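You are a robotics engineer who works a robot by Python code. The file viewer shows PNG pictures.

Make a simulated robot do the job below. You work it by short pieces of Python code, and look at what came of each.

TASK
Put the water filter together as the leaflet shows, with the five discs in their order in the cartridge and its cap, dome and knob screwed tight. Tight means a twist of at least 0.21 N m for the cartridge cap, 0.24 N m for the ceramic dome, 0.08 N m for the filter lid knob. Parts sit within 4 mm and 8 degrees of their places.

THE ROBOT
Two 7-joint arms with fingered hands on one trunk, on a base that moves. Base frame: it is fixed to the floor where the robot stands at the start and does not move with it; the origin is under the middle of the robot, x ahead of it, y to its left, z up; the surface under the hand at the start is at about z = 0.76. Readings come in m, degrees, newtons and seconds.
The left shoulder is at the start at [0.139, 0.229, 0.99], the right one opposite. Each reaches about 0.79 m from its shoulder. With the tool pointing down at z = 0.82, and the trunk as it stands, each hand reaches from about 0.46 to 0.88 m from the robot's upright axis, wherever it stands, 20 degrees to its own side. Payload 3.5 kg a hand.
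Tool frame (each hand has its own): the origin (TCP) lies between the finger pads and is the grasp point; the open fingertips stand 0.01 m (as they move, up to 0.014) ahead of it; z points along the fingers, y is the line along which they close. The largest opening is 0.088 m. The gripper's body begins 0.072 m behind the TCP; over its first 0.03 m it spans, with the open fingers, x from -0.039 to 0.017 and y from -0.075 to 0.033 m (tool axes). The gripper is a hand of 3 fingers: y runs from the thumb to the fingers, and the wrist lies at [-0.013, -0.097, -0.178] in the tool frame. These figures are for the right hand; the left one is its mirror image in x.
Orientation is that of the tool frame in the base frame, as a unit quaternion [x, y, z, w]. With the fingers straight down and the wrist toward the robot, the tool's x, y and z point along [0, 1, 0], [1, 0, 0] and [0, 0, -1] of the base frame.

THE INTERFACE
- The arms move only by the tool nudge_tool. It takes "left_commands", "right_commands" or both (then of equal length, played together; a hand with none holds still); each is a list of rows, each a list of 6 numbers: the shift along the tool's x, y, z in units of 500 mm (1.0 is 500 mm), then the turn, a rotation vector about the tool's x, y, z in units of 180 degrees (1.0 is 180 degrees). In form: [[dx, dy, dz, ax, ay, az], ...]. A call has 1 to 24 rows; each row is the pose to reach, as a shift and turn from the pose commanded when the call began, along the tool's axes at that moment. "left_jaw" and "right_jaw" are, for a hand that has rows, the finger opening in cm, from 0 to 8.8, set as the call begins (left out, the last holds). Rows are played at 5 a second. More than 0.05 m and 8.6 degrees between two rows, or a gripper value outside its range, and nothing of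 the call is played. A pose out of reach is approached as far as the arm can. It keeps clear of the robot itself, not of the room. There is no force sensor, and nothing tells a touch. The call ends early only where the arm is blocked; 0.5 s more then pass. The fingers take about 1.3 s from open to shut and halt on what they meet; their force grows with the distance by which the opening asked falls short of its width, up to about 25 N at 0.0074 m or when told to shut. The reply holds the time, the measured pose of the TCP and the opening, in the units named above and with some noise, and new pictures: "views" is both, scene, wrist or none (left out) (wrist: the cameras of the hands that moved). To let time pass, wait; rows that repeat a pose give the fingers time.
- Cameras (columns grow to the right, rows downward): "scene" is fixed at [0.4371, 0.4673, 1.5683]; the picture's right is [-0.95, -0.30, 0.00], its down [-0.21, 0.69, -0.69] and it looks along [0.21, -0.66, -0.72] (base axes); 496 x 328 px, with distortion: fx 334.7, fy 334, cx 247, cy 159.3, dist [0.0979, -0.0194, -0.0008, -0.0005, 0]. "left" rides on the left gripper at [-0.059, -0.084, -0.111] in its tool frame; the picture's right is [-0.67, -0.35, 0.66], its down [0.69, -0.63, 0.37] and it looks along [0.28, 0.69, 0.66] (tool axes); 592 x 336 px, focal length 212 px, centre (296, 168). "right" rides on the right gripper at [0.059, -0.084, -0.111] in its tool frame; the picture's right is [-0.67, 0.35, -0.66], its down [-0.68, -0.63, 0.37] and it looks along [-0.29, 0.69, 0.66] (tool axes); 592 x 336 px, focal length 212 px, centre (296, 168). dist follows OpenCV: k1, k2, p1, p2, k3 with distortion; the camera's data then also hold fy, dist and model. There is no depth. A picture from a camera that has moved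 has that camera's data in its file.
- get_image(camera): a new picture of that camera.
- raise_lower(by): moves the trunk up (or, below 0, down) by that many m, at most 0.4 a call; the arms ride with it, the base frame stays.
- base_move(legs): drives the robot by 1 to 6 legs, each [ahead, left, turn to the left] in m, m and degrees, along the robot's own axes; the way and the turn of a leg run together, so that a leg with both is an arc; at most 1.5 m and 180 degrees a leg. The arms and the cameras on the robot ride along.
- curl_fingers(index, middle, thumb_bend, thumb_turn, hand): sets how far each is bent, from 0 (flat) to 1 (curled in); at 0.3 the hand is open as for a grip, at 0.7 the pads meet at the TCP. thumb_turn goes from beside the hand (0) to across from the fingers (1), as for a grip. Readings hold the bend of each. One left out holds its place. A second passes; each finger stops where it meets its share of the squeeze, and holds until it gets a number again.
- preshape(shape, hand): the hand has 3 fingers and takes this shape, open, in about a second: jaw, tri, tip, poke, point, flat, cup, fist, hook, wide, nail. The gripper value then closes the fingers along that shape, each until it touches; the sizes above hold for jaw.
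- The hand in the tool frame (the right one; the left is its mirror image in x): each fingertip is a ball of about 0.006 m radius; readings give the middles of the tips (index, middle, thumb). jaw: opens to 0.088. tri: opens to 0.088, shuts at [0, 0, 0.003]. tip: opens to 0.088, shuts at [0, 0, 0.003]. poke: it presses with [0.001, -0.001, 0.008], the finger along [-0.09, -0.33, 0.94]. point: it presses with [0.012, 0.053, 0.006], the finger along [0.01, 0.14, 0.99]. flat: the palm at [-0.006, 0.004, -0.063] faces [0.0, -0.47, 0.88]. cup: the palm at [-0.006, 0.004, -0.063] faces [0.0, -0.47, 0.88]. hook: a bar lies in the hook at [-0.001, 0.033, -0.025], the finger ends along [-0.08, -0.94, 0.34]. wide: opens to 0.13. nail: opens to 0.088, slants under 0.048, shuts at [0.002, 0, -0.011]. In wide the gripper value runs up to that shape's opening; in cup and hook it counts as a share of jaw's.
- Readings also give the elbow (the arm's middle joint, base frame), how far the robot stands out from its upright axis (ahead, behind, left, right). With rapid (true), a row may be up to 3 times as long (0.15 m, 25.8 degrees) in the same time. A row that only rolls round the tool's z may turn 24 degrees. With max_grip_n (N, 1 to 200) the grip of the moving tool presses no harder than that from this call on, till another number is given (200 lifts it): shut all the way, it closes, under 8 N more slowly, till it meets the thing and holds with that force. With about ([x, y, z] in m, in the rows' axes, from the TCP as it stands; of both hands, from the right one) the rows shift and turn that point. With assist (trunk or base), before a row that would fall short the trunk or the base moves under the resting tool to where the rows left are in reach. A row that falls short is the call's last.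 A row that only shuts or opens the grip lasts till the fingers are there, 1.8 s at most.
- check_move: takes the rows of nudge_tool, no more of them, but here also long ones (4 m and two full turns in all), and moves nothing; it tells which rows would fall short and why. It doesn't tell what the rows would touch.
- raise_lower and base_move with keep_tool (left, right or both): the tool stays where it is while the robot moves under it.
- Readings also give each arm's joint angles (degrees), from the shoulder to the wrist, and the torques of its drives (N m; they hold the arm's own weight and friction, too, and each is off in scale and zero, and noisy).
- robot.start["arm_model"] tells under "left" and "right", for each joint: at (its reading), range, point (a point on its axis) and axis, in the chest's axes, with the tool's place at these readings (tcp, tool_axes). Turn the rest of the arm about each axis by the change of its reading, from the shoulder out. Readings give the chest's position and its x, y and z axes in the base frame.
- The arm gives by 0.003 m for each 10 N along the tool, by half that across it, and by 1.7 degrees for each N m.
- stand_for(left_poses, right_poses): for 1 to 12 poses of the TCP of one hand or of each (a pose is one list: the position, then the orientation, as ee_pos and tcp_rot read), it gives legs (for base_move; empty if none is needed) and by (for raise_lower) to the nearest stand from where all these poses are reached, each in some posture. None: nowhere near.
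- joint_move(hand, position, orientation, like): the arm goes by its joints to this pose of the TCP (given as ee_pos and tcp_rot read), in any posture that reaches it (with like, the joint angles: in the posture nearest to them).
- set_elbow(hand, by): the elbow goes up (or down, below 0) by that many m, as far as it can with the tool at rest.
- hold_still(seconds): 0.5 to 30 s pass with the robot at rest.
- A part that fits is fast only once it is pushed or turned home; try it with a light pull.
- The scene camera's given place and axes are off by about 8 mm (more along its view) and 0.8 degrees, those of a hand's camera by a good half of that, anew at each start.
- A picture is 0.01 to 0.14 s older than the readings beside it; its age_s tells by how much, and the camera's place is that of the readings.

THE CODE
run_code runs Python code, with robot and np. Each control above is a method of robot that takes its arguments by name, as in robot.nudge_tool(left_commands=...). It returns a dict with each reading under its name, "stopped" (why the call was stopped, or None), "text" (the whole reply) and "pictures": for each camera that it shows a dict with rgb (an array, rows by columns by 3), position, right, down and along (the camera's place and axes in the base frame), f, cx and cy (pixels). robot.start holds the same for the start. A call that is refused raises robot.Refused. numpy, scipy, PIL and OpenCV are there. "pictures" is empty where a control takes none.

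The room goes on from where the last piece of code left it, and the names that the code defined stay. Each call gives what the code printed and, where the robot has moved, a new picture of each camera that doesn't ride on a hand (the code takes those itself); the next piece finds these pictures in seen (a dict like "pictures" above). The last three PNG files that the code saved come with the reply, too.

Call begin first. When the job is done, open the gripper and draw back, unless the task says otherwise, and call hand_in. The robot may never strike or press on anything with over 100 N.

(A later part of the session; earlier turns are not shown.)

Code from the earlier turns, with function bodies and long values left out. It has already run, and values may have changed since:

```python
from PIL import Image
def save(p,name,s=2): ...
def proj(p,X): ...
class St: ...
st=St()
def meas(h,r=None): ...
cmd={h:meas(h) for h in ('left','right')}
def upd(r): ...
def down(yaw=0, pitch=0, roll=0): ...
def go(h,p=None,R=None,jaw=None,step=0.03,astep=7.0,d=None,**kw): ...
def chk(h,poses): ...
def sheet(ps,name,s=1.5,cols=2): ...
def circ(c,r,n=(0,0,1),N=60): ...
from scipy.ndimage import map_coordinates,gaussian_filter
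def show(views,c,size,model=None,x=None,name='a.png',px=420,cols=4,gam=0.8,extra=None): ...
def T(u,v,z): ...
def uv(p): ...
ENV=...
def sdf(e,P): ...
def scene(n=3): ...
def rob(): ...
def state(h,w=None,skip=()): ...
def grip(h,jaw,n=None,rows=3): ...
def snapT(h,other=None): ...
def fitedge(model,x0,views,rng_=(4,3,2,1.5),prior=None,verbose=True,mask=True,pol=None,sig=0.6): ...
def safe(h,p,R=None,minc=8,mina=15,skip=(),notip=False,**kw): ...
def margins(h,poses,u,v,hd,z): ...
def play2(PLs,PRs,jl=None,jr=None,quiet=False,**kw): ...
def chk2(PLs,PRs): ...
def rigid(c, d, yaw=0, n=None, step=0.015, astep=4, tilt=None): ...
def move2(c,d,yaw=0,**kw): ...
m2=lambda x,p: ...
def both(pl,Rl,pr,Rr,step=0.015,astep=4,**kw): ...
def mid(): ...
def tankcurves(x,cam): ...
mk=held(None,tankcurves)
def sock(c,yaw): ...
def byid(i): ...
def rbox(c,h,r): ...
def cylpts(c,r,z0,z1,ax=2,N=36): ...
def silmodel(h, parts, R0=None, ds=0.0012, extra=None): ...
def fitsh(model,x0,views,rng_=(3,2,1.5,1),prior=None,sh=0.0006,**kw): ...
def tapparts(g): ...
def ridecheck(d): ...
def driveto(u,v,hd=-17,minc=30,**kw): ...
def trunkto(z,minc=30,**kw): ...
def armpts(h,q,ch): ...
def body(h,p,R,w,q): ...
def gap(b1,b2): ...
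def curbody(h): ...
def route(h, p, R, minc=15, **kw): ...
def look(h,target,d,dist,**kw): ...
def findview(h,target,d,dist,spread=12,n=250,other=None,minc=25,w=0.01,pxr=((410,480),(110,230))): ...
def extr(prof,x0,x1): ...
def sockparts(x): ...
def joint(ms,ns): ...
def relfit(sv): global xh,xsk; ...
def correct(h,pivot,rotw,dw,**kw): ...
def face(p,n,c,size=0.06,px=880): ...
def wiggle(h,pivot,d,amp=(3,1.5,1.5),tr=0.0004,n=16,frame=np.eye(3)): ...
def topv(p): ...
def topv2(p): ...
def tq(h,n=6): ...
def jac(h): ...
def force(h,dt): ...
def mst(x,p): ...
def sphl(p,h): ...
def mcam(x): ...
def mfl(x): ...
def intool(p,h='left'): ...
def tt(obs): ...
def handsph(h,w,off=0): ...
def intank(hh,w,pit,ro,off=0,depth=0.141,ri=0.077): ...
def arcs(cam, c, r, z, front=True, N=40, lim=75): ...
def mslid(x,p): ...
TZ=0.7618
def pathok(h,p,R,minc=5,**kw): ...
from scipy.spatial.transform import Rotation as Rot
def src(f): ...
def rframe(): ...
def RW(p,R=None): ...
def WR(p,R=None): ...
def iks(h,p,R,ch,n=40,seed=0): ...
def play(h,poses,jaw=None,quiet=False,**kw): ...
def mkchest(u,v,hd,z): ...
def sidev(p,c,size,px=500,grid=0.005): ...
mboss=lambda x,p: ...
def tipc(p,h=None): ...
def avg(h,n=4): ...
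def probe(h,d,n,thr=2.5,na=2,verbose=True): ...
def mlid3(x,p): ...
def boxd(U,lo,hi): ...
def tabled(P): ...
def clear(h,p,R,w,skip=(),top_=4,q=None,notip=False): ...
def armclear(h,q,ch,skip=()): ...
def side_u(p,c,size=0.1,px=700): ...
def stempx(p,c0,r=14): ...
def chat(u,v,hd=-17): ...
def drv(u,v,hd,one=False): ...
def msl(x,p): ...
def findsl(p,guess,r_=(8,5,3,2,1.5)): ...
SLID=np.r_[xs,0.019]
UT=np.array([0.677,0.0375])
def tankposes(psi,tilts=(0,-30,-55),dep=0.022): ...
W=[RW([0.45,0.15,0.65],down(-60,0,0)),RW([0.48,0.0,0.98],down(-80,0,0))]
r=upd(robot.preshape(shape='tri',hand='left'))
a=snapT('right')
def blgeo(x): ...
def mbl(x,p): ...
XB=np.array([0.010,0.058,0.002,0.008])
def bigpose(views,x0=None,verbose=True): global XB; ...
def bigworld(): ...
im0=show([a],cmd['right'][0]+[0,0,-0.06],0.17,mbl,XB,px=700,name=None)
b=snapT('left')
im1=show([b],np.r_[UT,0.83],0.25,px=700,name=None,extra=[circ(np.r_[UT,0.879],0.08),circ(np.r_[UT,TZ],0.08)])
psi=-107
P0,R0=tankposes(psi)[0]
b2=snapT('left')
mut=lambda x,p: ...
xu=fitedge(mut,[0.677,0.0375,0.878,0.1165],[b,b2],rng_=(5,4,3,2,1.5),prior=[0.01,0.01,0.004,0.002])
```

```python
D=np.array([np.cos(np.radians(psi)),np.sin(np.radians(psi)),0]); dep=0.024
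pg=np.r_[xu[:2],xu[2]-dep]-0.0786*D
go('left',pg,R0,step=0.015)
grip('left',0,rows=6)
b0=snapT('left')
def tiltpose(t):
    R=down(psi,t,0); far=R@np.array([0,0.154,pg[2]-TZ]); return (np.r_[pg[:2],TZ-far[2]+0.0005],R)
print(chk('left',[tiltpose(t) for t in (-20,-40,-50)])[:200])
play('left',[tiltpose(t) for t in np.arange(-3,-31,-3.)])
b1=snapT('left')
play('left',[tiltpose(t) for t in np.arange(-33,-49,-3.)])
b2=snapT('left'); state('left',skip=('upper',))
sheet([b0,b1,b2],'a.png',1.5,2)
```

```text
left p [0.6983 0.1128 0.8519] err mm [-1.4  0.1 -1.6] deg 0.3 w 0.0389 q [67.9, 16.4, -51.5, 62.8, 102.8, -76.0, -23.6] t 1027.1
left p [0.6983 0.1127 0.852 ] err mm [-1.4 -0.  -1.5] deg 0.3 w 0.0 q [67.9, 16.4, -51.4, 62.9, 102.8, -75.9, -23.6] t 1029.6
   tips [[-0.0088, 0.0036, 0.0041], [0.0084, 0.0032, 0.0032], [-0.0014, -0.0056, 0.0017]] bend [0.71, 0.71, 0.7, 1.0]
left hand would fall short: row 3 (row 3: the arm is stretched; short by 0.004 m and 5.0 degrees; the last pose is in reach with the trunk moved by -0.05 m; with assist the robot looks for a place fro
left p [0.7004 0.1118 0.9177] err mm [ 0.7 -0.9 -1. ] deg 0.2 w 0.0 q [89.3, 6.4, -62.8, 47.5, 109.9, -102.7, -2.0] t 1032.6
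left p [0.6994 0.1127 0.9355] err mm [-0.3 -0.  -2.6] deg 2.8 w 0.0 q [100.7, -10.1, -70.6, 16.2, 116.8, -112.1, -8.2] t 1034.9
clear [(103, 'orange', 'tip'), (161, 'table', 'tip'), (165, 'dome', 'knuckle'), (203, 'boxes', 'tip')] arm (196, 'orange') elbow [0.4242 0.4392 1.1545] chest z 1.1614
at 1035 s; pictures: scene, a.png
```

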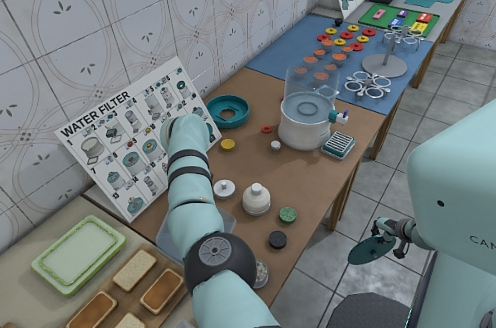

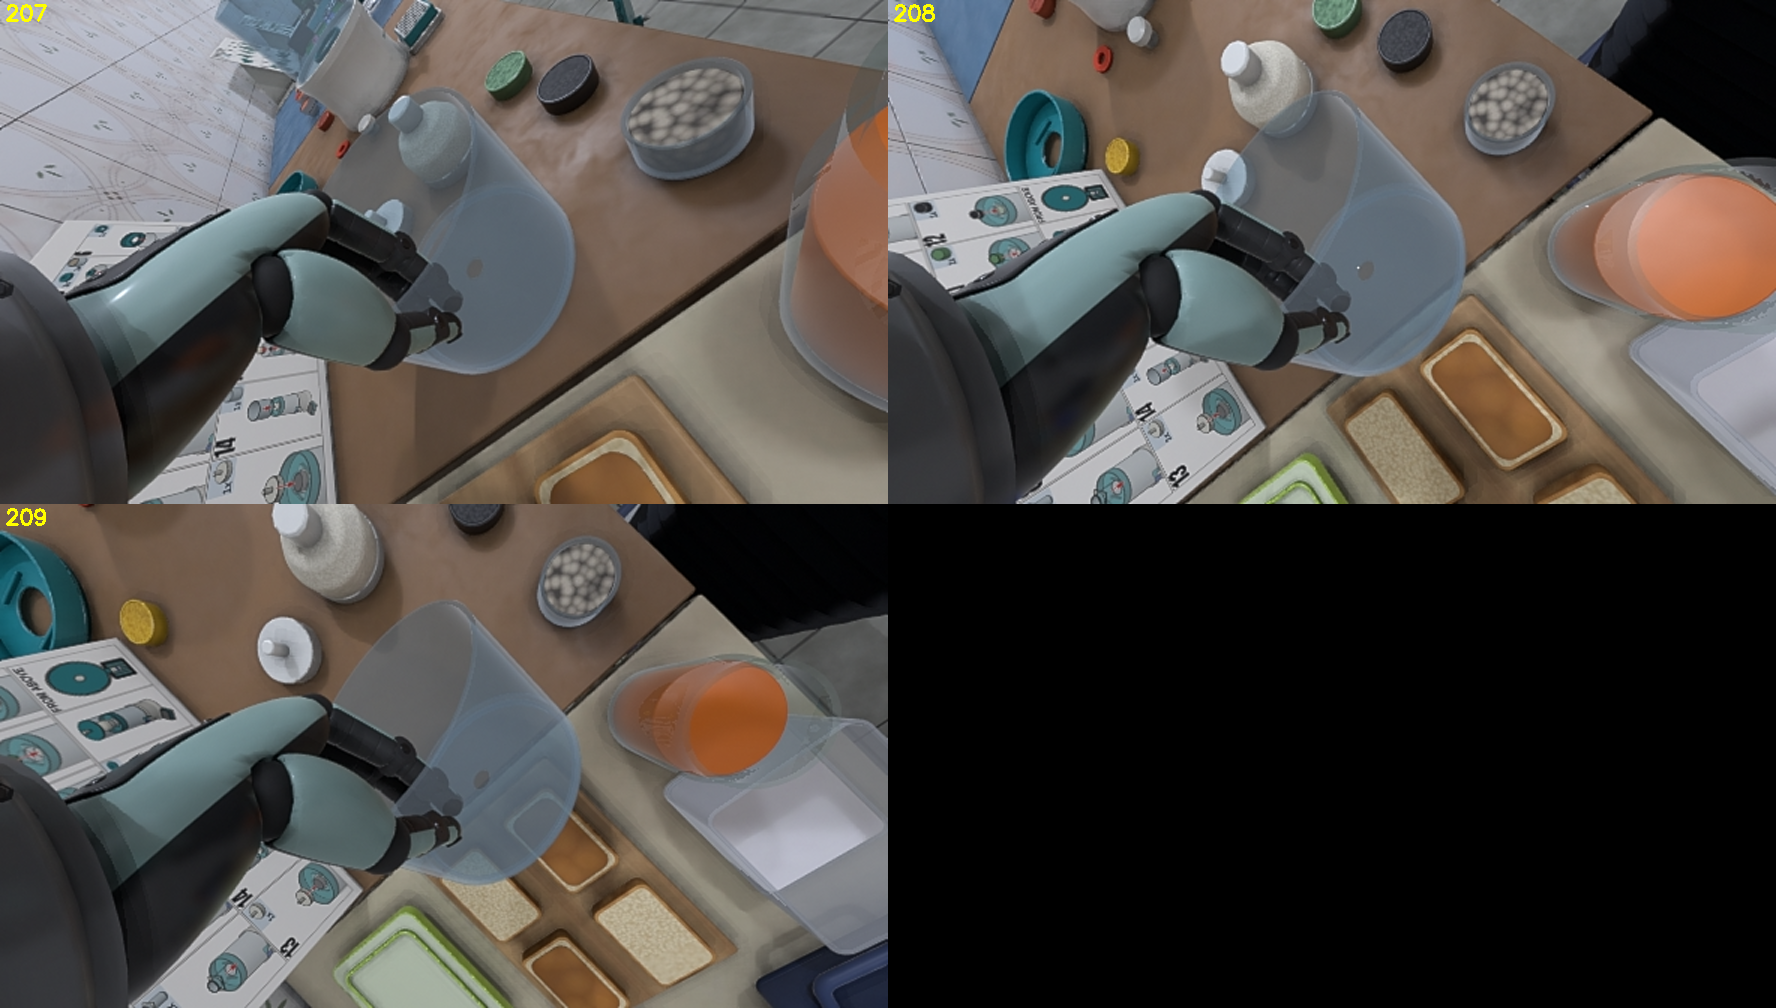

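```python
Rt=down(psi,-48,0)
W=[(T(0.605,0.28,0.985),Rt),(T(0.55,0.22,1.04),Rt)]; print(chk('left',W)[:200])
for w_ in W: go('left',*w_,step=0.015)
ENV.pop('upper',None)
def tkgeo(x):
    # tank in the left tool frame: pinch on the wall, x=(depth, rx, ry, rz)
    Q=Rot.from_rotvec(np.array(x[1:4])*10).as_matrix(); c=np.array([0,-0.001,0.003])+Q@np.array([0,0.0786,-x[0]]); return c,Q[:,2],Q
def mtk(x,p):
    P,R=p['T']['left']; c,n,Q=tkgeo(x); c=P+R@c; n=R@n
    return [circ(c,0.080,n,N=90),circ(c+n*0.108,0.080,n,N=90),circ(c+n*0.109,0.0065,n,N=20)]
XT=np.array([0.028,0,0,0])
def tkpose(views):
    global XT
    XT=fitedge(mtk,XT,views,rng_=(6,4,3,2,1.5),prior=[0.01,0.02,0.02,0.02],verbose=False); print('tank depth %.1f'%(XT[0]*1000),'rot',np.degrees(XT[1:]*10).round(1))
b=snapT('left'); tkpose([b0]); tkpose([b]); 
show([b],cmd['left'][0]+[0,0,-0.08],0.22,mtk,XT,px=800)
```

```text
left hand would fall short: row 2 (row 2: the arm would meet the robot's body; short by 0.061 m and 0.0 degrees; no clear posture reaches the last pose from here; it does with the base 0.1 m ahead and
left p [0.6587 0.0947 0.9849] err mm [-1.7  3.8 -0.1] deg 2.8 w 0.0 q [107.1, -4.4, -78.8, 32.7, 132.4, -116.0, 6.0] t 1037.5
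STOPPED None ["left hand out of reach, approached as far as the arm can: row 4 (row 4: the arm would meet the robot's body; short by 0.017 m and 0.0 degrees)"]
left p [0.6315 0.0786 1.0071] err mm [ 41.2  29.  -32.9] deg 2.8 w 0.0 q [110.4, -6.3, -77.3, 33.1, 135.7, -119.0, 10.9] t 1038.7
tank depth 27.2 rot [-0.5 -1.7 -2.9]
tank depth 32.3 rot [ 3.7 -2.9 -2.5]
at 1039 s; pictures: scene, a.png
```

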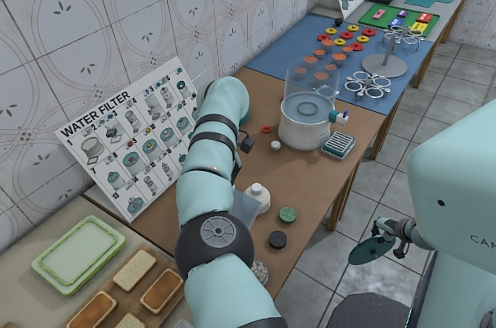

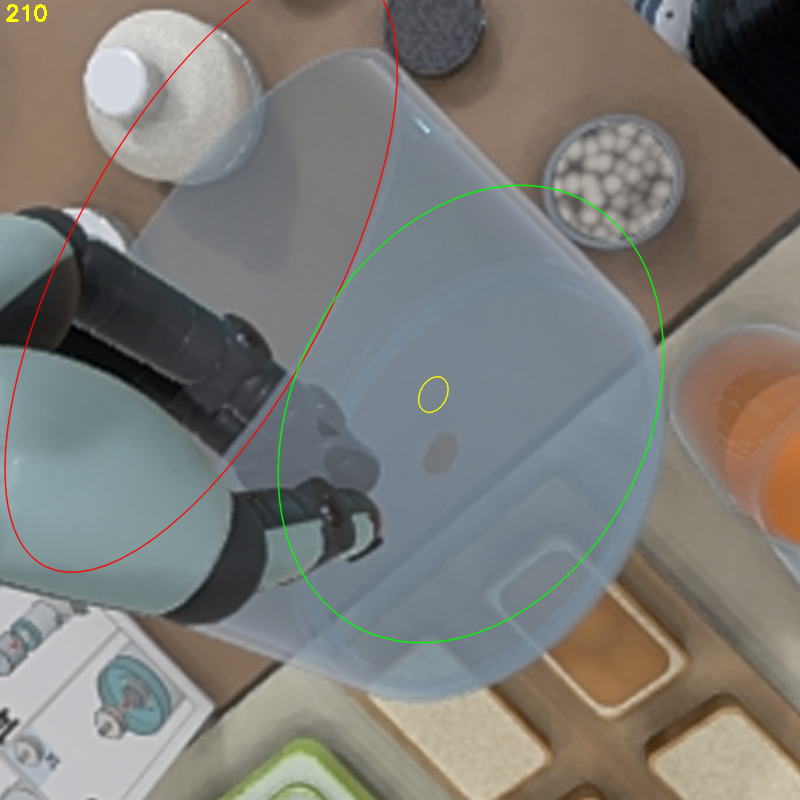

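```python
r=upd(robot.raise_lower(by=0.10)); print(r['stopped'],r['chest position'],r['text'].split('\n')[-2:])
for h in cmd: cmd[h]=meas(h)
print(uv(cmd['left'][0]),st.r['left_joint angles'])
b=snapT('left')
def escore(model,x,p,G):
    s=0
    for L in model(x,p):
        u=proj(p,L); ok=(u[:,0]>2)&(u[:,0]<589)&(u[:,1]>2)&(u[:,1]<333); u=u[ok]; ok=p['mask'][u[:,1].astype(int),u[:,0].astype(int)]>0; u=u[ok]
        s+=map_coordinates(G,[u[:,1],u[:,0]],order=1).sum()
    return s
def gmag(p,s=1.0):
    g=np.sqrt(p['rgb']/255.); return np.minimum(0.02,np.sqrt((gaussian_filter(g,(s,s,0),order=(0,1,0))**2+gaussian_filter(g,(s,s,0),order=(1,0,0))**2).sum(2)))
def tksearch(p,rx=(-20,25),o=8):
    global XT
    G=gmag(p,1.2); best=[]
    for a_ in np.arange(rx[0],rx[1],1.5):
        for b_ in np.arange(-o,o+1,2.):
            for c_ in np.arange(-o,o+1,2.):
                x=np.r_[XT[0],np.radians([a_,b_,c_])/10]; best.append((escore(mtk,x,p,G),a_,b_,c_))
    s_=max(best); XT=np.r_[XT[0],np.radians(s_[1:])/10]; print(s_)
XT[0]=0.027; tksearch(b); tkpose([b])
show([b],cmd['left'][0]+[0,0,-0.08],0.22,mtk,XT,px=800)
```

```text
None [0.2198, 0.3234, 1.1704] ['chest position: [0.2198, 0.3234, 1.1704]', 'chest axes: [[0.9507, -0.2874, -0.1166], [0.2896, 0.9571, 0.0022], [0.1109, -0.0359, 0.9932]]']
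[0.581  0.2599 1.0152] [110.3, -7.5, -77.9, 30.5, 136.1, -118.8, 9.2]
(np.float64(2.013631182845058), np.float64(10.0), np.float64(2.0), np.float64(0.0))
tank depth 29.1 rot [11.5 -1.7 -4.3]
at 1041 s; pictures: scene, a.png
```

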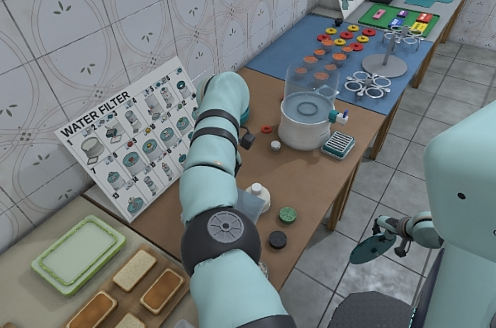

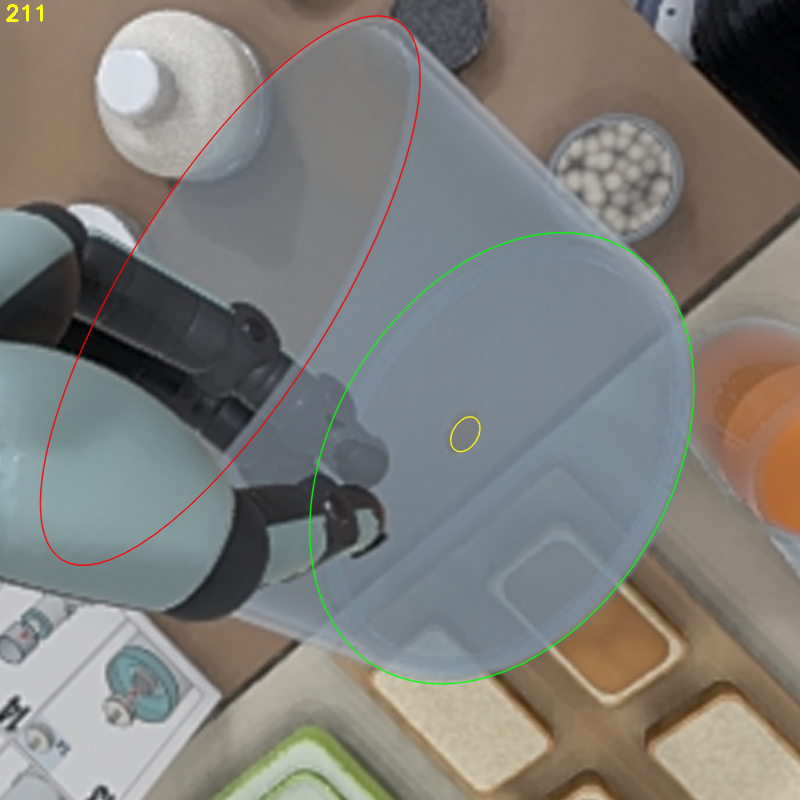

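```python
def tkpts():
    P,R=meas('left'); c,n,Q=tkgeo(XT); c=P+R@c; n=R@n
    return np.vstack([circ(c+n*d_,0.080,n,N=48) for d_ in np.linspace(0,0.108,7)]+[circ(c+n*0.116,r_,n,N=48) for r_ in (0.075,0.05,0.025)])
Pk=tkpts(); print('low',uv(Pk[np.argmin(Pk[:,2])]),'jar',min(sdf(ENV['orange'],Pk+T(-s_,0,0)).min() for s_ in np.linspace(0,0.3,16)),'dome',min(sdf(ENV['dome'],Pk+T(-s_,0,0)).min() for s_ in np.linspace(0,0.3,16)))
r=upd(robot.base_move(legs=[[-0.12,0,0]])); print(r['stopped'])
r=upd(robot.base_move(legs=[[-0.30,0,0]])); print(r['stopped'],np.round(rob(),3))
for h in cmd: cmd[h]=meas(h)
b=snapT('left'); tksearch(b,(-5,25),6); tkpose([b]); a=snapT('right'); bigpose([a])
sheet([b,a],'a.png',1.5,2)
W=[RW([0.47,0.05,0.85],down(-90,-50,0)),RW([0.42,0.25,0.62],down(-90,-55,0))]; print(chk('left',W)[:200])
```

```text
low [0.5862 0.2509 0.8378] jar 0.04012151828734157 dome 0.06274425261759906
None
None [ -0.311   0.375 -16.6  ]
(np.float64(1.8669529039616104), np.float64(10.0), np.float64(0.0), np.float64(-4.0))
tank depth 32.4 rot [11.3 -0.2 -3.4]
big lid in tool [ 7.7 -3.4 59.4] n [ 0.105 -0.994 -0.024] depth 25.1
every row is in reach
left fingertips at the last pose, as now bent (base frame): [[0.28, 0.571, 0.614], [0.295, 0.567, 0.616], [0.289, 0.573, 0.623]]
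at 1046 s; pictures: scene, a.png
```

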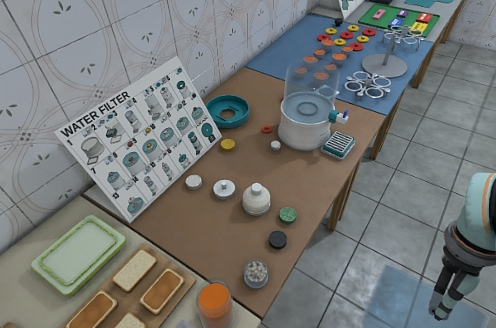

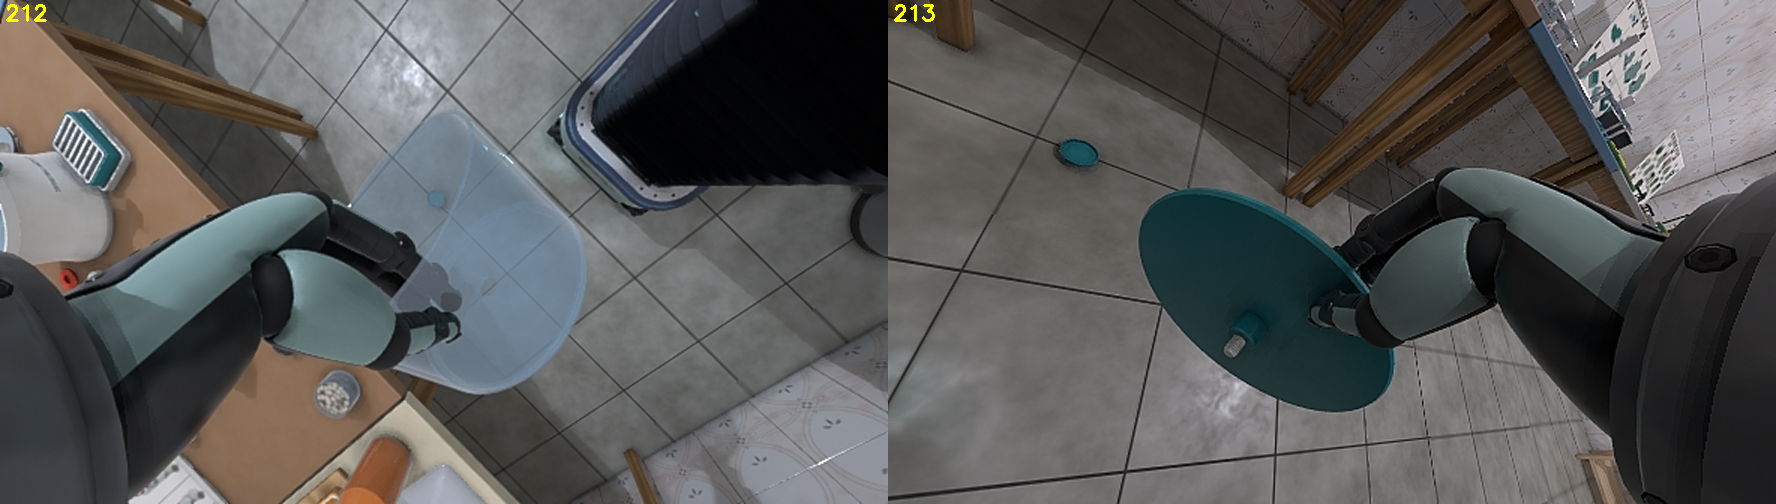

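```python
for w_ in W+[RW([0.40,0.36,0.58],down(-90,-60,0))]: 
    if not go('left',*w_,step=0.025): break
drv(-0.20,-0.245,-16.6)
r=upd(robot.raise_lower(by=-0.26)); print(r['stopped'],r['chest position'],r['trunk travel left (down, up)'],r['text'].split('\n')[-2:])
for h in cmd: cmd[h]=meas(h)
print(WR(cmd['right'][0]),WR(cmd['left'][0]),st.r['left_joint angles'],st.r['right_joint angles'])
b=snapT('left'); tksearch(b,(-15,15),6); tkpose([b]); a=snapT('right'); bigpose([a])
sheet([b,a],'a.png',1.5,2)
```

```text
left p [0.2776 0.3631 0.849 ] err mm [ 0.7  0.2 -1. ] deg 0.2 w 0.0 q [86.6, 20.0, -87.8, 72.4, 113.4, -102.3, 13.7] t 1049.0
left p [0.2882 0.57   0.6189] err mm [ 2.1  1.1 -1.1] deg 0.3 w 0.0 q [58.3, 29.5, -96.9, 63.7, 80.4, -74.1, -5.8] t 1052.1
left p [0.3012 0.6786 0.5795] err mm [ 2.8 -1.4 -0.5] deg 0.4 w 0.0 q [51.1, 33.9, -97.9, 54.9, 74.2, -65.2, -15.5] t 1054.2
drv None [ -0.201  -0.25  -17.   ] t 1058.3
None [-0.1472, -0.2128, 0.885] [0.0, 0.455] ['chest position: [-0.1472, -0.2128, 0.885]', 'chest axes: [[0.8209, -0.2519, -0.5125], [0.2934, 0.956, 0.0001], [0.4899, -0.1504, 0.8587]]']
[ 0.1506 -0.4663  0.3829] [0.3974 0.3654 0.3344] [50.0, 57.8, -70.0, 98.1, 59.5, -92.4, 5.9] [-40.2, 21.2, 14.3, 111.0, 23.1, -13.8, 31.2]
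(np.float64(1.5744564131052483), np.float64(4.5), np.float64(-2.0), np.float64(-2.0))
tank depth 27.2 rot [ 2.6 -3.9 -3.3]
big lid in tool [ 9.6 -4.1 60. ] n [ 0.125 -0.991 -0.044] depth 24.2
at 1063 s; pictures: scene, a.png
```

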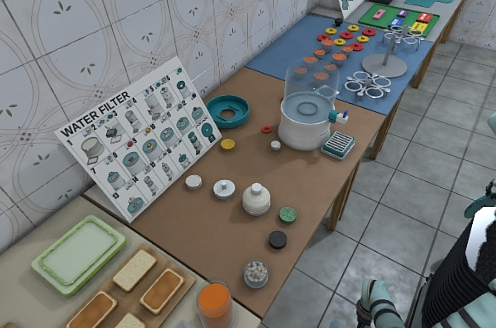

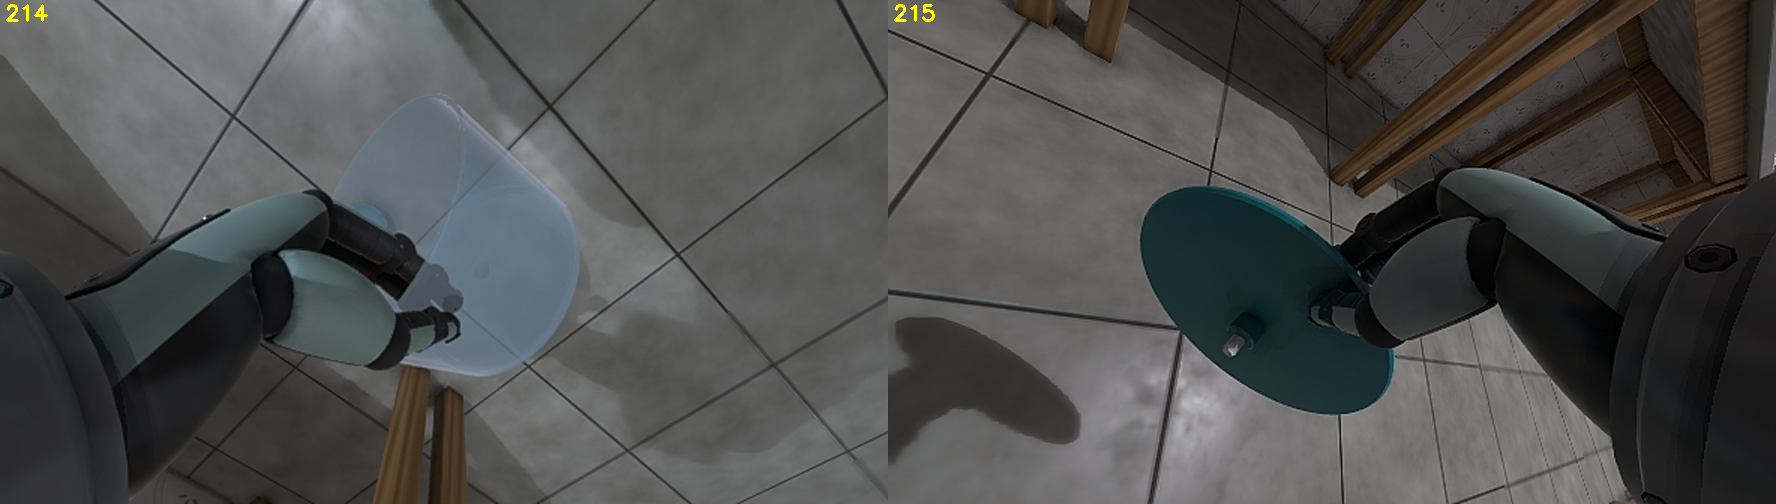

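```python
go('left',*RW([0.335,0.40,0.30],down(-90,-68,0)),step=0.02)
drv(-0.02,-0.19,-17)
Rl=down(-107,-74,0); pl=T(0.312,0.228,0.197)
print(chk('left',[(pl,Rl),(T(0.312,0.225,0.177),Rl),(T(0.312,0.152,0.159),down(-107,-70,0))])[:200])
go('left',pl,Rl,step=0.015)
upd(robot.hold_still(seconds=1.0))
b=snapT('left'); tksearch(b,(-20,10),6); tkpose([b])
def tkworld():
    P,R=meas('left'); c,n,Q=tkgeo(XT); c=P+R@c; n=R@n; C0=circ(c,0.08,n,N=360); C1=circ(c+n*0.108,0.08,n,N=360)
    lip=C0[np.argmin(C0[:,2])]; heel=C1[np.argmin(C1[:,2])]; nu=uv(n)
    print('lip',uv(lip),'heel',uv(heel),'tilt %.1f'%np.degrees(np.arccos(-n[2])),'axis yaw from +v %.1f'%np.degrees(np.arctan2(-nu[0],nu[1]))); return lip,heel,n
lip,heel,n=tkworld()
show([b],cmd['left'][0]+[0,0,-0.08],0.25,mtk,XT,px=900,extra=[circ(SLID,0.0322)])
```

```text
left p [0.1705 0.1055 0.298 ] err mm [-1.2  1.5 -2. ] deg 0.1 w 0.0 q [43.0, 55.1, -74.3, 93.6, 48.8, -92.9, 12.1] t 1064.2
drv None [ -0.025  -0.187 -17.1  ] t 1066.1
every row is in reach
left fingertips at the last pose, as now bent (base frame): [[0.338, 0.057, 0.154], [0.35, 0.054, 0.157], [0.344, 0.058, 0.164]]
left p [0.364  0.1261 0.199 ] err mm [-1.  -0.7  2. ] deg 0.1 w 0.0 q [44.7, 34.7, -78.5, 53.2, 38.5, -74.3, 3.1] t 1067.9
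(np.float64(1.8355187207262573), np.float64(-0.5), np.float64(-4.0), np.float64(-6.0))
tank depth 23.5 rot [-1.9 -5.  -7.2]
lip [0.3256 0.1592 0.0563] heel [0.3161 0.2613 0.0224] tilt 71.7 axis yaw from +v 5.3
at 1069 s; pictures: scene, a.png
```

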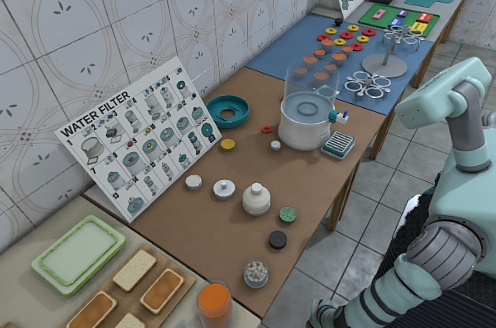

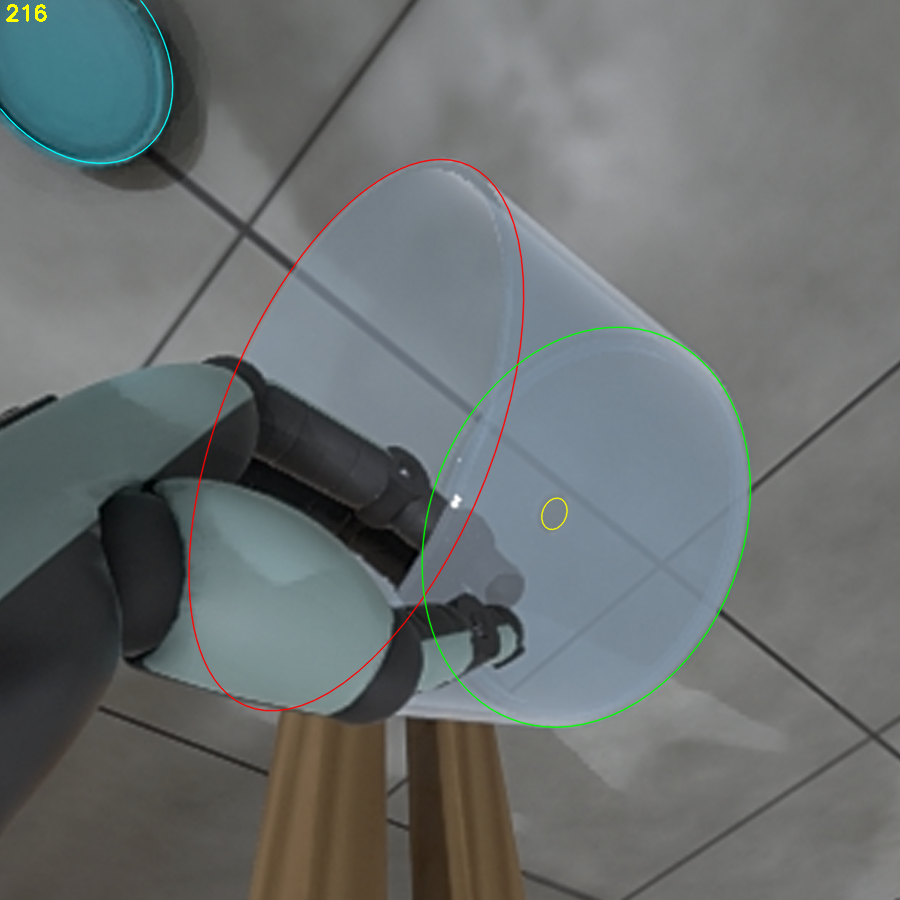

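```python
p_=cmd['left'][0]+T(-0.005,-0.022,0); Rl=down(-111,-74,0)
go('left',p_,Rl,step=0.01)
go('left',d=[0,0,-0.0225],step=0.005)
p0=cmd['left'][0].copy(); th0=71.7; rr=np.hypot(0.1586,0.083); a0=np.degrees(np.arctan2(0.1586,0.083))
def arcp(th): return p0+T(0,-rr*(np.sin(np.radians(th-a0))-np.sin(np.radians(th0-a0))),rr*(np.cos(np.radians(th-a0))-np.cos(np.radians(th0-a0)))-0.001)
play('left',[(arcp(th),down(-111,-74+0.2*(th-th0),0)) for th in np.linspace(73,85,7)])
b=snapT('left'); tksearch(b,(0,25),8); tkpose([b]); lip,heel,n=tkworld(); print(uv(meas('left')[0]))
show([b],cmd['left'][0]+[0,0,-0.08],0.25,mtk,XT,px=900,extra=[circ(SLID,0.0322)])
```

```text
left p [0.3542 0.1074 0.1977] err mm [0.4 0.2 0.7] deg 0.3 w 0.0 q [44.0, 33.2, -79.7, 55.7, 35.7, -77.6, 5.0] t 1070.3
left p [0.3535 0.1066 0.1756] err mm [-0.3 -0.6  1.1] deg 0.2 w 0.0 q [44.8, 27.0, -81.0, 42.8, 33.8, -69.4, 1.4] t 1071.6
left p [0.3413 0.0705 0.1626] err mm [-0.9  1.4  0.5] deg 0.3 w 0.0 q [45.7, 20.8, -80.5, 36.9, 33.5, -66.9, 0.0] t 1073.9
(np.float64(1.6777779705604865), np.float64(12.0), np.float64(-4.0), np.float64(-6.0))
tank depth 31.1 rot [16.1 -4.  -6.1]
lip [0.3137 0.1328 0.0058] heel [0.3119 0.2406 0.0012] tilt 87.6 axis yaw from +v 0.9
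[0.3057 0.1673 0.1626]
at 1074 s; pictures: scene, a.png
```

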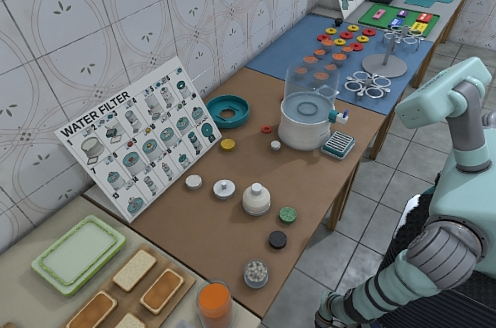

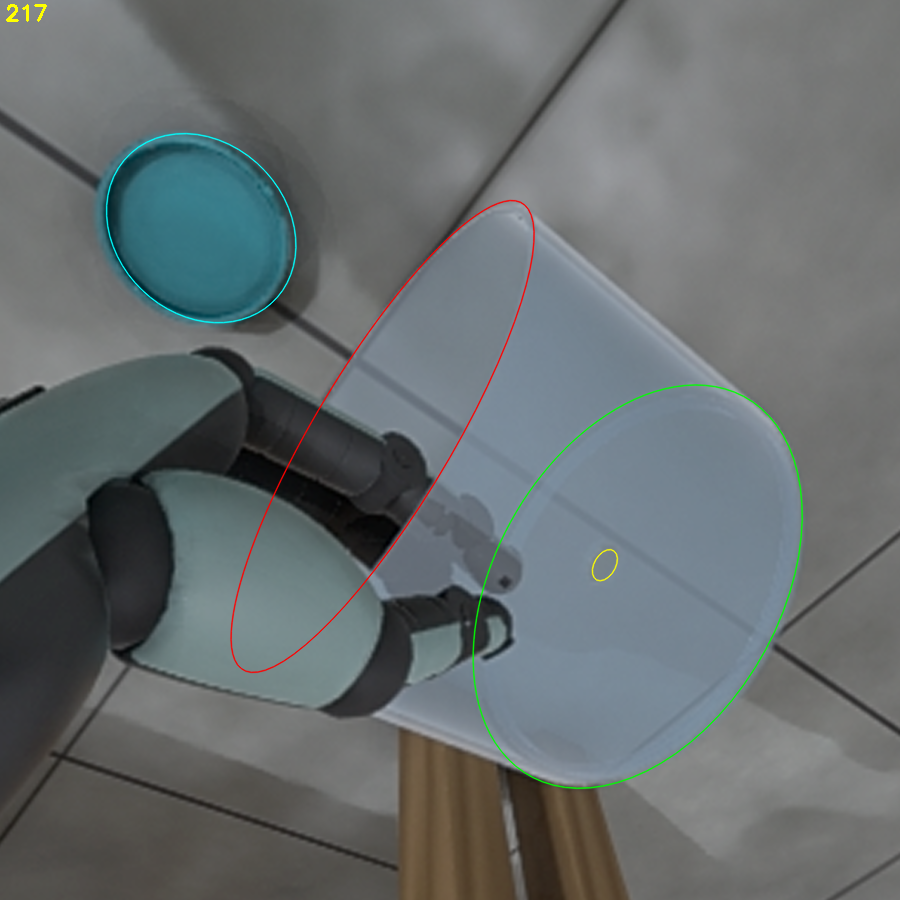

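```python
go('left',d=T(0.002,-0.001,-0.003),step=0.002)
grip('left',1.2,rows=4); grip('left',3.5,rows=4)
b1=snapT('left'); GRIPL=(WR(*cmd['left']),uv(cmd['left'][0]))
go('left',d=T(0,-0.055,0.015),step=0.012)
upd(robot.hold_still(seconds=1.5))
b2=snapT('left')
def mlying(x,p):
    # x: lip u, v, axis yaw/10
    n=T(-np.sin(x[2]*10),np.cos(x[2]*10),0); c=T(x[0],x[1],0.080)
    return [circ(c,0.080,n,N=90),circ(c+n*0.108,0.080,n,N=90)]
XL=fitedge(mlying,[0.313,0.132,0],[b2],rng_=(6,4,3,2,1.5),prior=[0.02,0.02,0.02])
show([b1,b2],T(0.313,0.15,0.08),0.25,mlying,XL,px=800,extra=[circ(SLID,0.0322)])
```

```text
left p [0.3445 0.0665 0.16  ] err mm [ 0.7 -1.1  0.9] deg 0.4 w 0.0 q [46.1, 19.5, -80.5, 34.3, 33.5, -65.5, -1.1] t 1075.3
left p [0.3436 0.0686 0.1592] err mm [-0.2  1.   0.1] deg 0.2 w 0.0135 q [46.1, 19.5, -80.6, 34.0, 33.5, -65.0, -1.3] t 1077.0
   tips [[-0.0073, 0.0117, 0.0035], [0.0083, 0.0117, 0.0032], [-0.0005, -0.0138, 0.0015]] bend [0.65, 0.64, 0.64, 1.0]
left p [0.3436 0.0686 0.1592] err mm [-0.2  1.   0.1] deg 0.2 w 0.0347 q [46.1, 19.5, -80.6, 34.0, 33.5, -65.0, -1.3] t 1078.4
   tips [[-0.0078, 0.0227, 0.0029], [0.0074, 0.023, 0.0024], [0.0007, -0.0243, 0.0017]] bend [0.54, 0.54, 0.55, 1.0]
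left p [0.3278 0.0154 0.1749] err mm [0.1 0.4 0.8] deg 0.2 w 0.0347 q [47.2, 17.7, -81.0, 41.6, 36.9, -76.4, 5.0] t 1080.3
fit [0.3245 0.1341 0.004 ] [(93, 0.37)]
at 1082 s; pictures: scene, a.png
```

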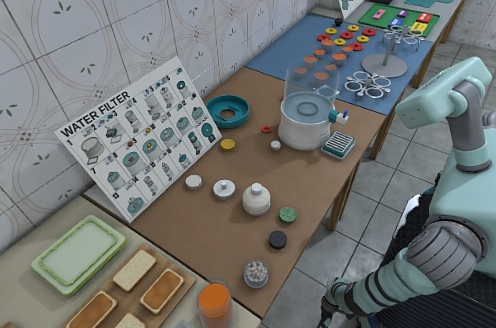

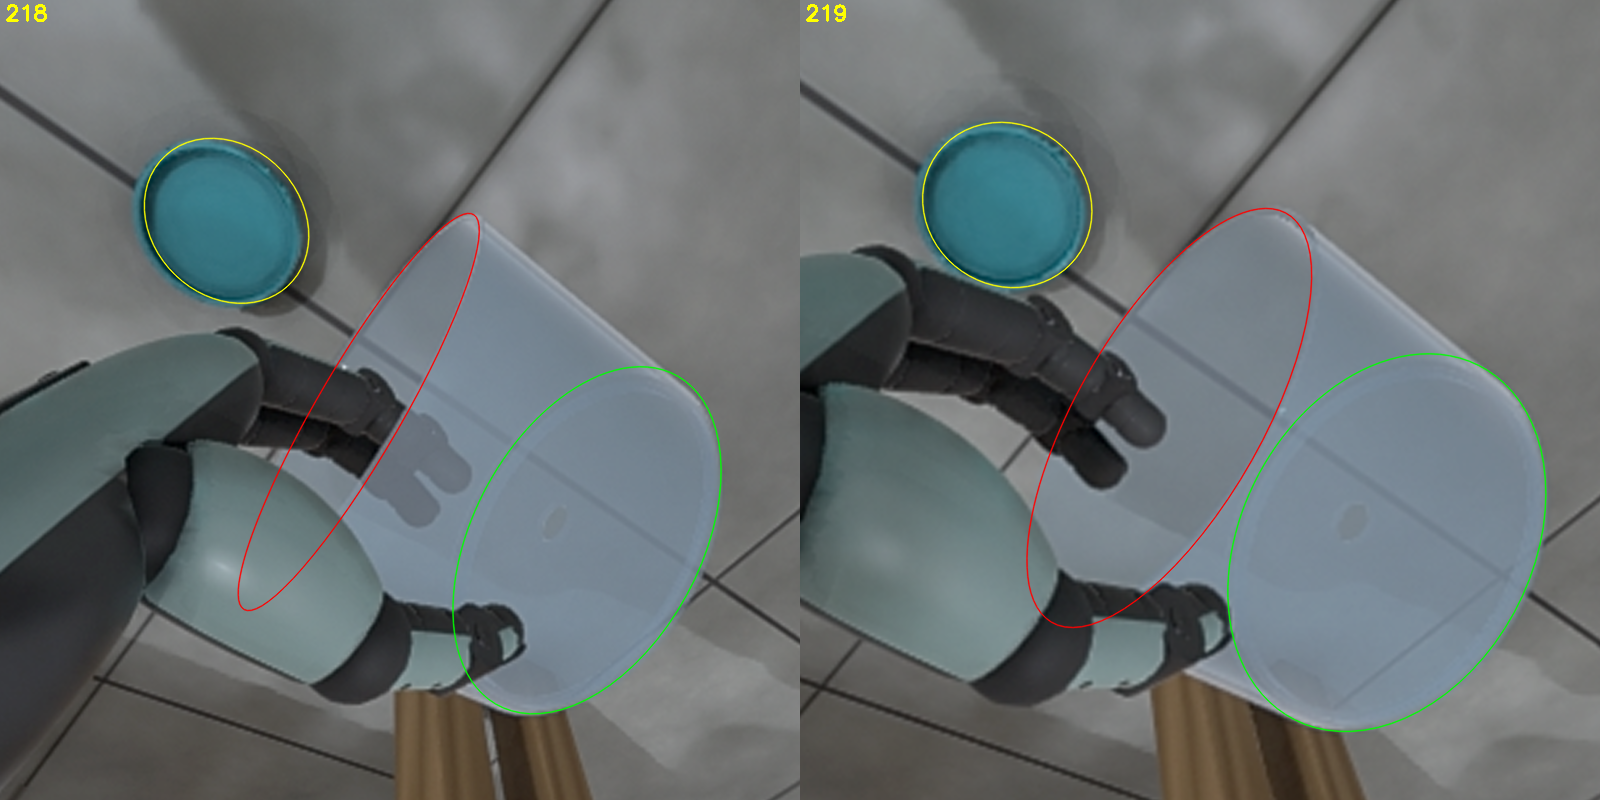

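```python
W=[RW([0.33,0.26,0.27],down(-90,-55,0)),RW([0.33,0.25,0.36],down(-90,-30,0))]; print(chk('left',W)[:100])
for w_ in W: go('left',*w_)
ENV['lying']=('cyl',T(0.322,0.19,0)[:2],0.10,0,0.16)
drv(-0.03,0.23,-17)
a=snapT('right'); bigpose([a]); c,n=blgeo(XB); roll=np.degrees(np.arctan2(n[0],-n[1])); print('roll',roll)
def discpose(u,v,z,ramp,az=0):
    # tool pose that puts the disc's lowest point at (u,v,z), face toward +v, leaning back by ramp
    c,n=blgeo(XB); ez=c-np.array([0,-0.0028,0.002]); ez/=np.linalg.norm(ez); ez=np.array([0,0,1.])-n*n[2]; ez/=np.linalg.norm(ez); ex=np.cross(-n,ez)
    Rd=np.c_[ex,-n,ez]; R=down(-107+az,-ramp,0)@Rd.T; lowt=c+0.083*ez
    return T(u,v,z)-R@lowt,R
W=[discpose(0.27,-0.12,0.16,10),discpose(0.316,0.0,0.05,15),discpose(0.316,0.012,0.004,15),discpose(0.322,0.13,0.004,15)]
print(chk('right',W)[:200])
for w_ in W[:2]: go('right',*w_)
a=snapT('right'); bigpose([a]); c,n,lo=bigworld(); print(uv(lo),uv(n)); save(a,'r.png',2)
```

```text
every row is in reach
left fingertips at the last pose, as now bent (base frame): [[0.297, -0.044, 0
left p [ 0.3125 -0.0196  0.2699] err mm [-0.2  0.1 -0.1] deg 0.4 w 0.0347 q [43.4, 41.1, -72.5, 92.1, 47.3, -92.2, 13.6] t 1083.6
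left p [ 0.3093 -0.0303  0.3594] err mm [-0.4 -1.  -0.6] deg 0.2 w 0.0347 q [39.7, 63.9, -64.8, 120.0, 53.8, -70.3, 1.7] t 1084.8
drv None [ -0.027   0.227 -17.3  ] t 1087.4
big lid in tool [ 7.9 -3.3 58.4] n [ 0.126 -0.992 -0.027] depth 26.1
roll 7.2154364534881505
every row is in reach
right fingertips at the last pose, as now bent (base frame): [[0.333, -0.011, 0.136], [0.319, -0.005, 0.137], [0.328, 0.003, 0.139]]
right p [ 0.2078 -0.2172  0.2986] err mm [-0.3  0.4 -0.2] deg 0.3 w 0.0004 q [-5.4, 11.4, 1.8, 106.3, 4.5, -81.3, 117.0] t 1090.8
right p [ 0.2831 -0.1268  0.1847] err mm [-0.6  1.  -1.2] deg 0.3 w 0.0004 q [14.5, 10.5, -15.1, 73.1, -2.8, -71.9, 136.9] t 1092.5
big lid in tool [ 9.3  0.1 60.1] n [ 0.148 -0.989  0.025] depth 24.1
[ 0.3174 -0.0069  0.0452] [0.0269 0.9784 0.2049]
at 1093 s; pictures: scene, r.png
```

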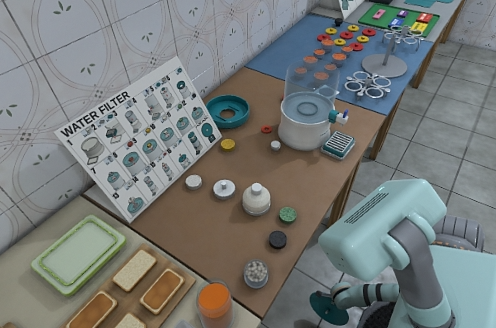

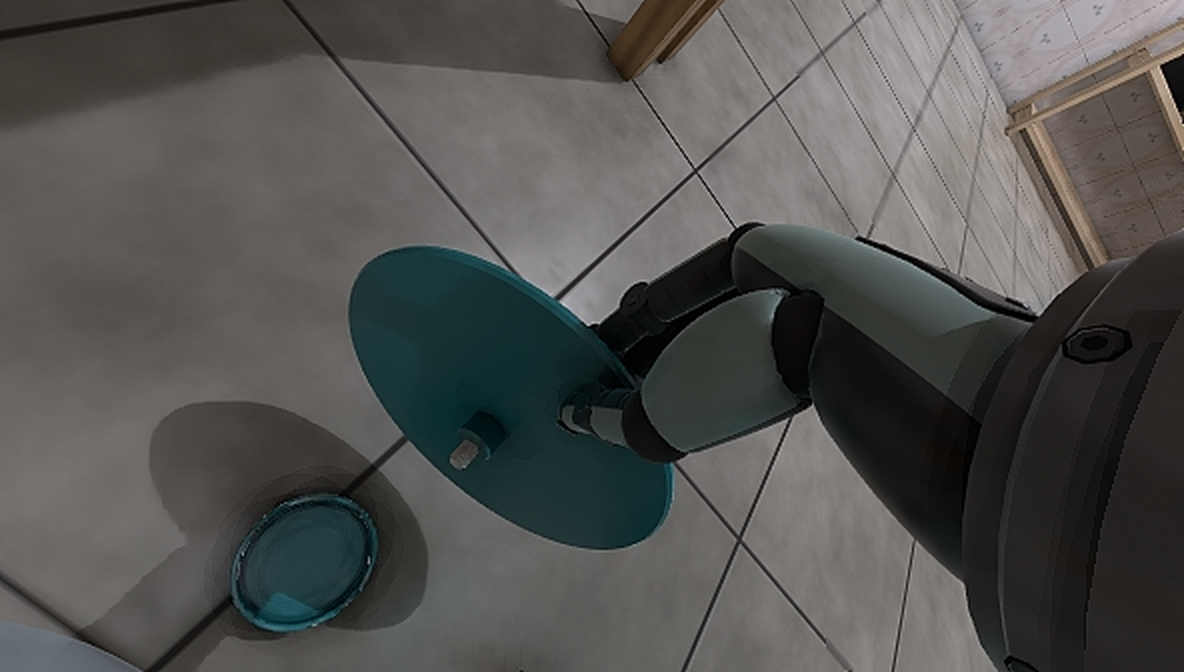

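```python
v_=findview('left',T(0.322,0.13,0.02),T(0.12,-0.66,-0.74),0.42,minc=30)
if v_ is not None and chk('left',[v_]).startswith('every'): go('left',*v_)
xs=findsl(a,SLID); print('lid',uv(np.r_[xs,0]))
pp=discpose(0.316,0.010,0.004,18,az=-5); print(chk('right',[pp,discpose(0.324,0.13,0.004,18)])[:100])
go('right',*pp,step=0.012)
a=snapT('right'); bigpose([a]); c,n,lo=bigworld(); print(uv(lo),uv(n))
go('right',*discpose(0.322,0.065,0.004,18,az=-5),step=0.006)
a=snapT('right'); b=snapT('left'); bigpose([a]); c,n,lo=bigworld(); xs=findsl(a,lo+T(0,0.031,0)); print(uv(lo),uv(n),'lid',uv(np.r_[xs,0]))
show([a,b],T(0.322,0.12,0.01),0.16,mlying,XL,px=800,gam=0.6,extra=[circ(np.r_[xs,0.019],0.0322)])
```

```text
view [0.3599 0.2747 0.2879] [ 41.  39. -68.  89.  29. -13. -26.] clear 60 gap 196
left p [0.4246 0.1574 0.289 ] err mm [ 0.1 -0.   1.1] deg 0.5 w 0.0349 q [40.2, 39.0, -67.6, 90.2, 29.4, -13.7, -26.7] t 1095.2
lid [0.3165 0.0627 0.    ]
every row is in reach
right fingertips at the last pose, as now bent (base frame): [[0.332, -0.018, 
right p [ 0.2788 -0.1237  0.1378] err mm [-0.2 -0.9 -1.3] deg 0.3 w 0.0 q [19.9, 11.1, -15.5, 57.1, -1.6, -56.0, 136.6] t 1096.4
big lid in tool [ 7.1  0.1 60.5] n [ 0.141 -0.99   0.031] depth 24.0
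[0.3141 0.0091 0.0019] [0.0786 0.9494 0.3042]
right p [ 0.3014 -0.0744  0.1395] err mm [-1.4 -1.5 -0. ] deg 0.2 w 0.0 q [22.6, 5.7, -17.3, 54.6, -5.5, -59.8, 142.3] t 1099.3
big lid in tool [ 7.9 -1.6 61.6] n [ 0.162 -0.987 -0.002] depth 22.9
[0.3223 0.0679 0.0045] [0.1051 0.9339 0.3417] lid [0.3154 0.0974 0.    ]
at 1100 s; pictures: scene, a.png
```

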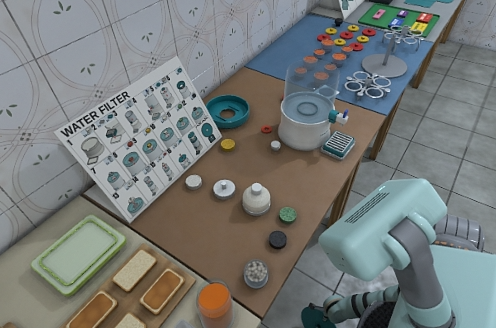

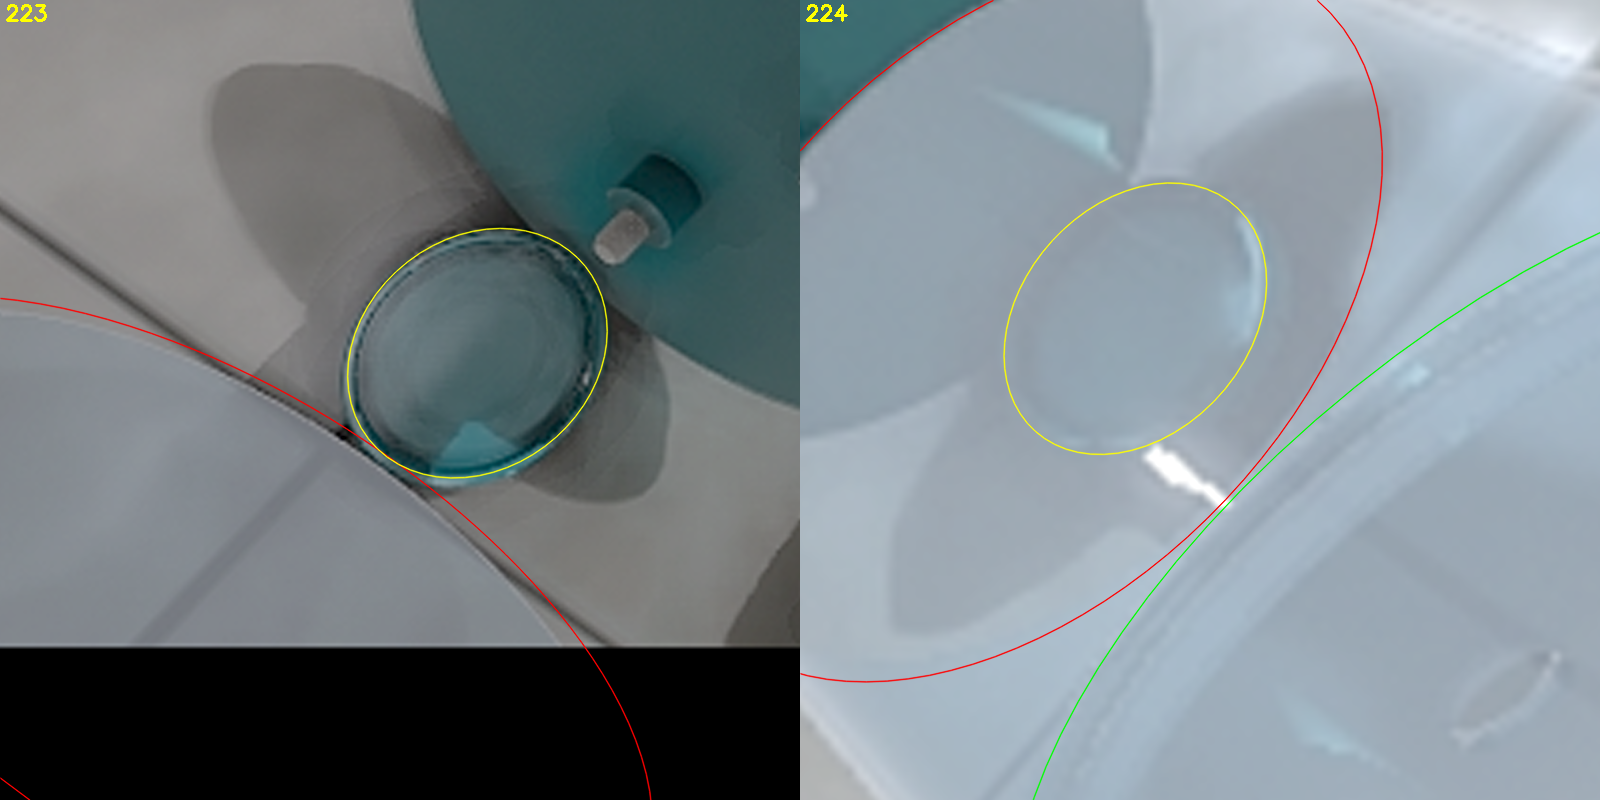

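```python
go('right',*discpose(0.326,0.066,0.004,18,az=-18),step=0.004,astep=3)
go('right',*discpose(0.333,0.080,0.004,18,az=-18),step=0.003)
go('right',*discpose(0.327,0.086,0.004,18,az=0),step=0.003,astep=3)
a=snapT('right'); b=snapT('left'); bigpose([a]); c,n,lo=bigworld(); xs=findsl(a,lo+T(-0.004,0.031,0)); print(uv(lo),uv(n),'lid',uv(np.r_[xs,0]))
XL=fitedge(mlying,XL,[b],rng_=(4,3,2,1.5),prior=[0.02,0.02,0.02])
show([a,b],T(0.322,0.12,0.01),0.16,mlying,XL,px=800,gam=1.0,extra=[circ(np.r_[xs,0.019],0.0322)])
```

```text
right p [ 0.2973 -0.067   0.1402] err mm [-0.4 -0.4 -0.4] deg 0.5 w 0.0006 q [22.9, 1.2, -12.2, 53.2, -9.0, -64.4, 153.0] t 1101.8
right p [ 0.3081 -0.0555  0.1405] err mm [-0.4 -0.2 -0.1] deg 0.5 w 0.0001 q [24.7, -0.3, -12.0, 51.2, -10.1, -65.0, 154.2] t 1103.3
right p [ 0.3183 -0.056   0.1396] err mm [ 1.5  0.4 -1. ] deg 0.1 w 0.0006 q [24.8, 4.4, -20.4, 52.5, -9.2, -60.5, 142.5] t 1105.1
big lid in tool [ 6.6 -2.9 59.1] n [ 0.018 -1.    -0.004] depth 25.5
[0.323  0.0866 0.0059] [-0.1416  0.9406  0.3084] lid [0.3186 0.1124 0.    ]
fit [0.3247 0.1359 0.0029] [(148, 0.34)]
at 1106 s; pictures: scene, a.png
```

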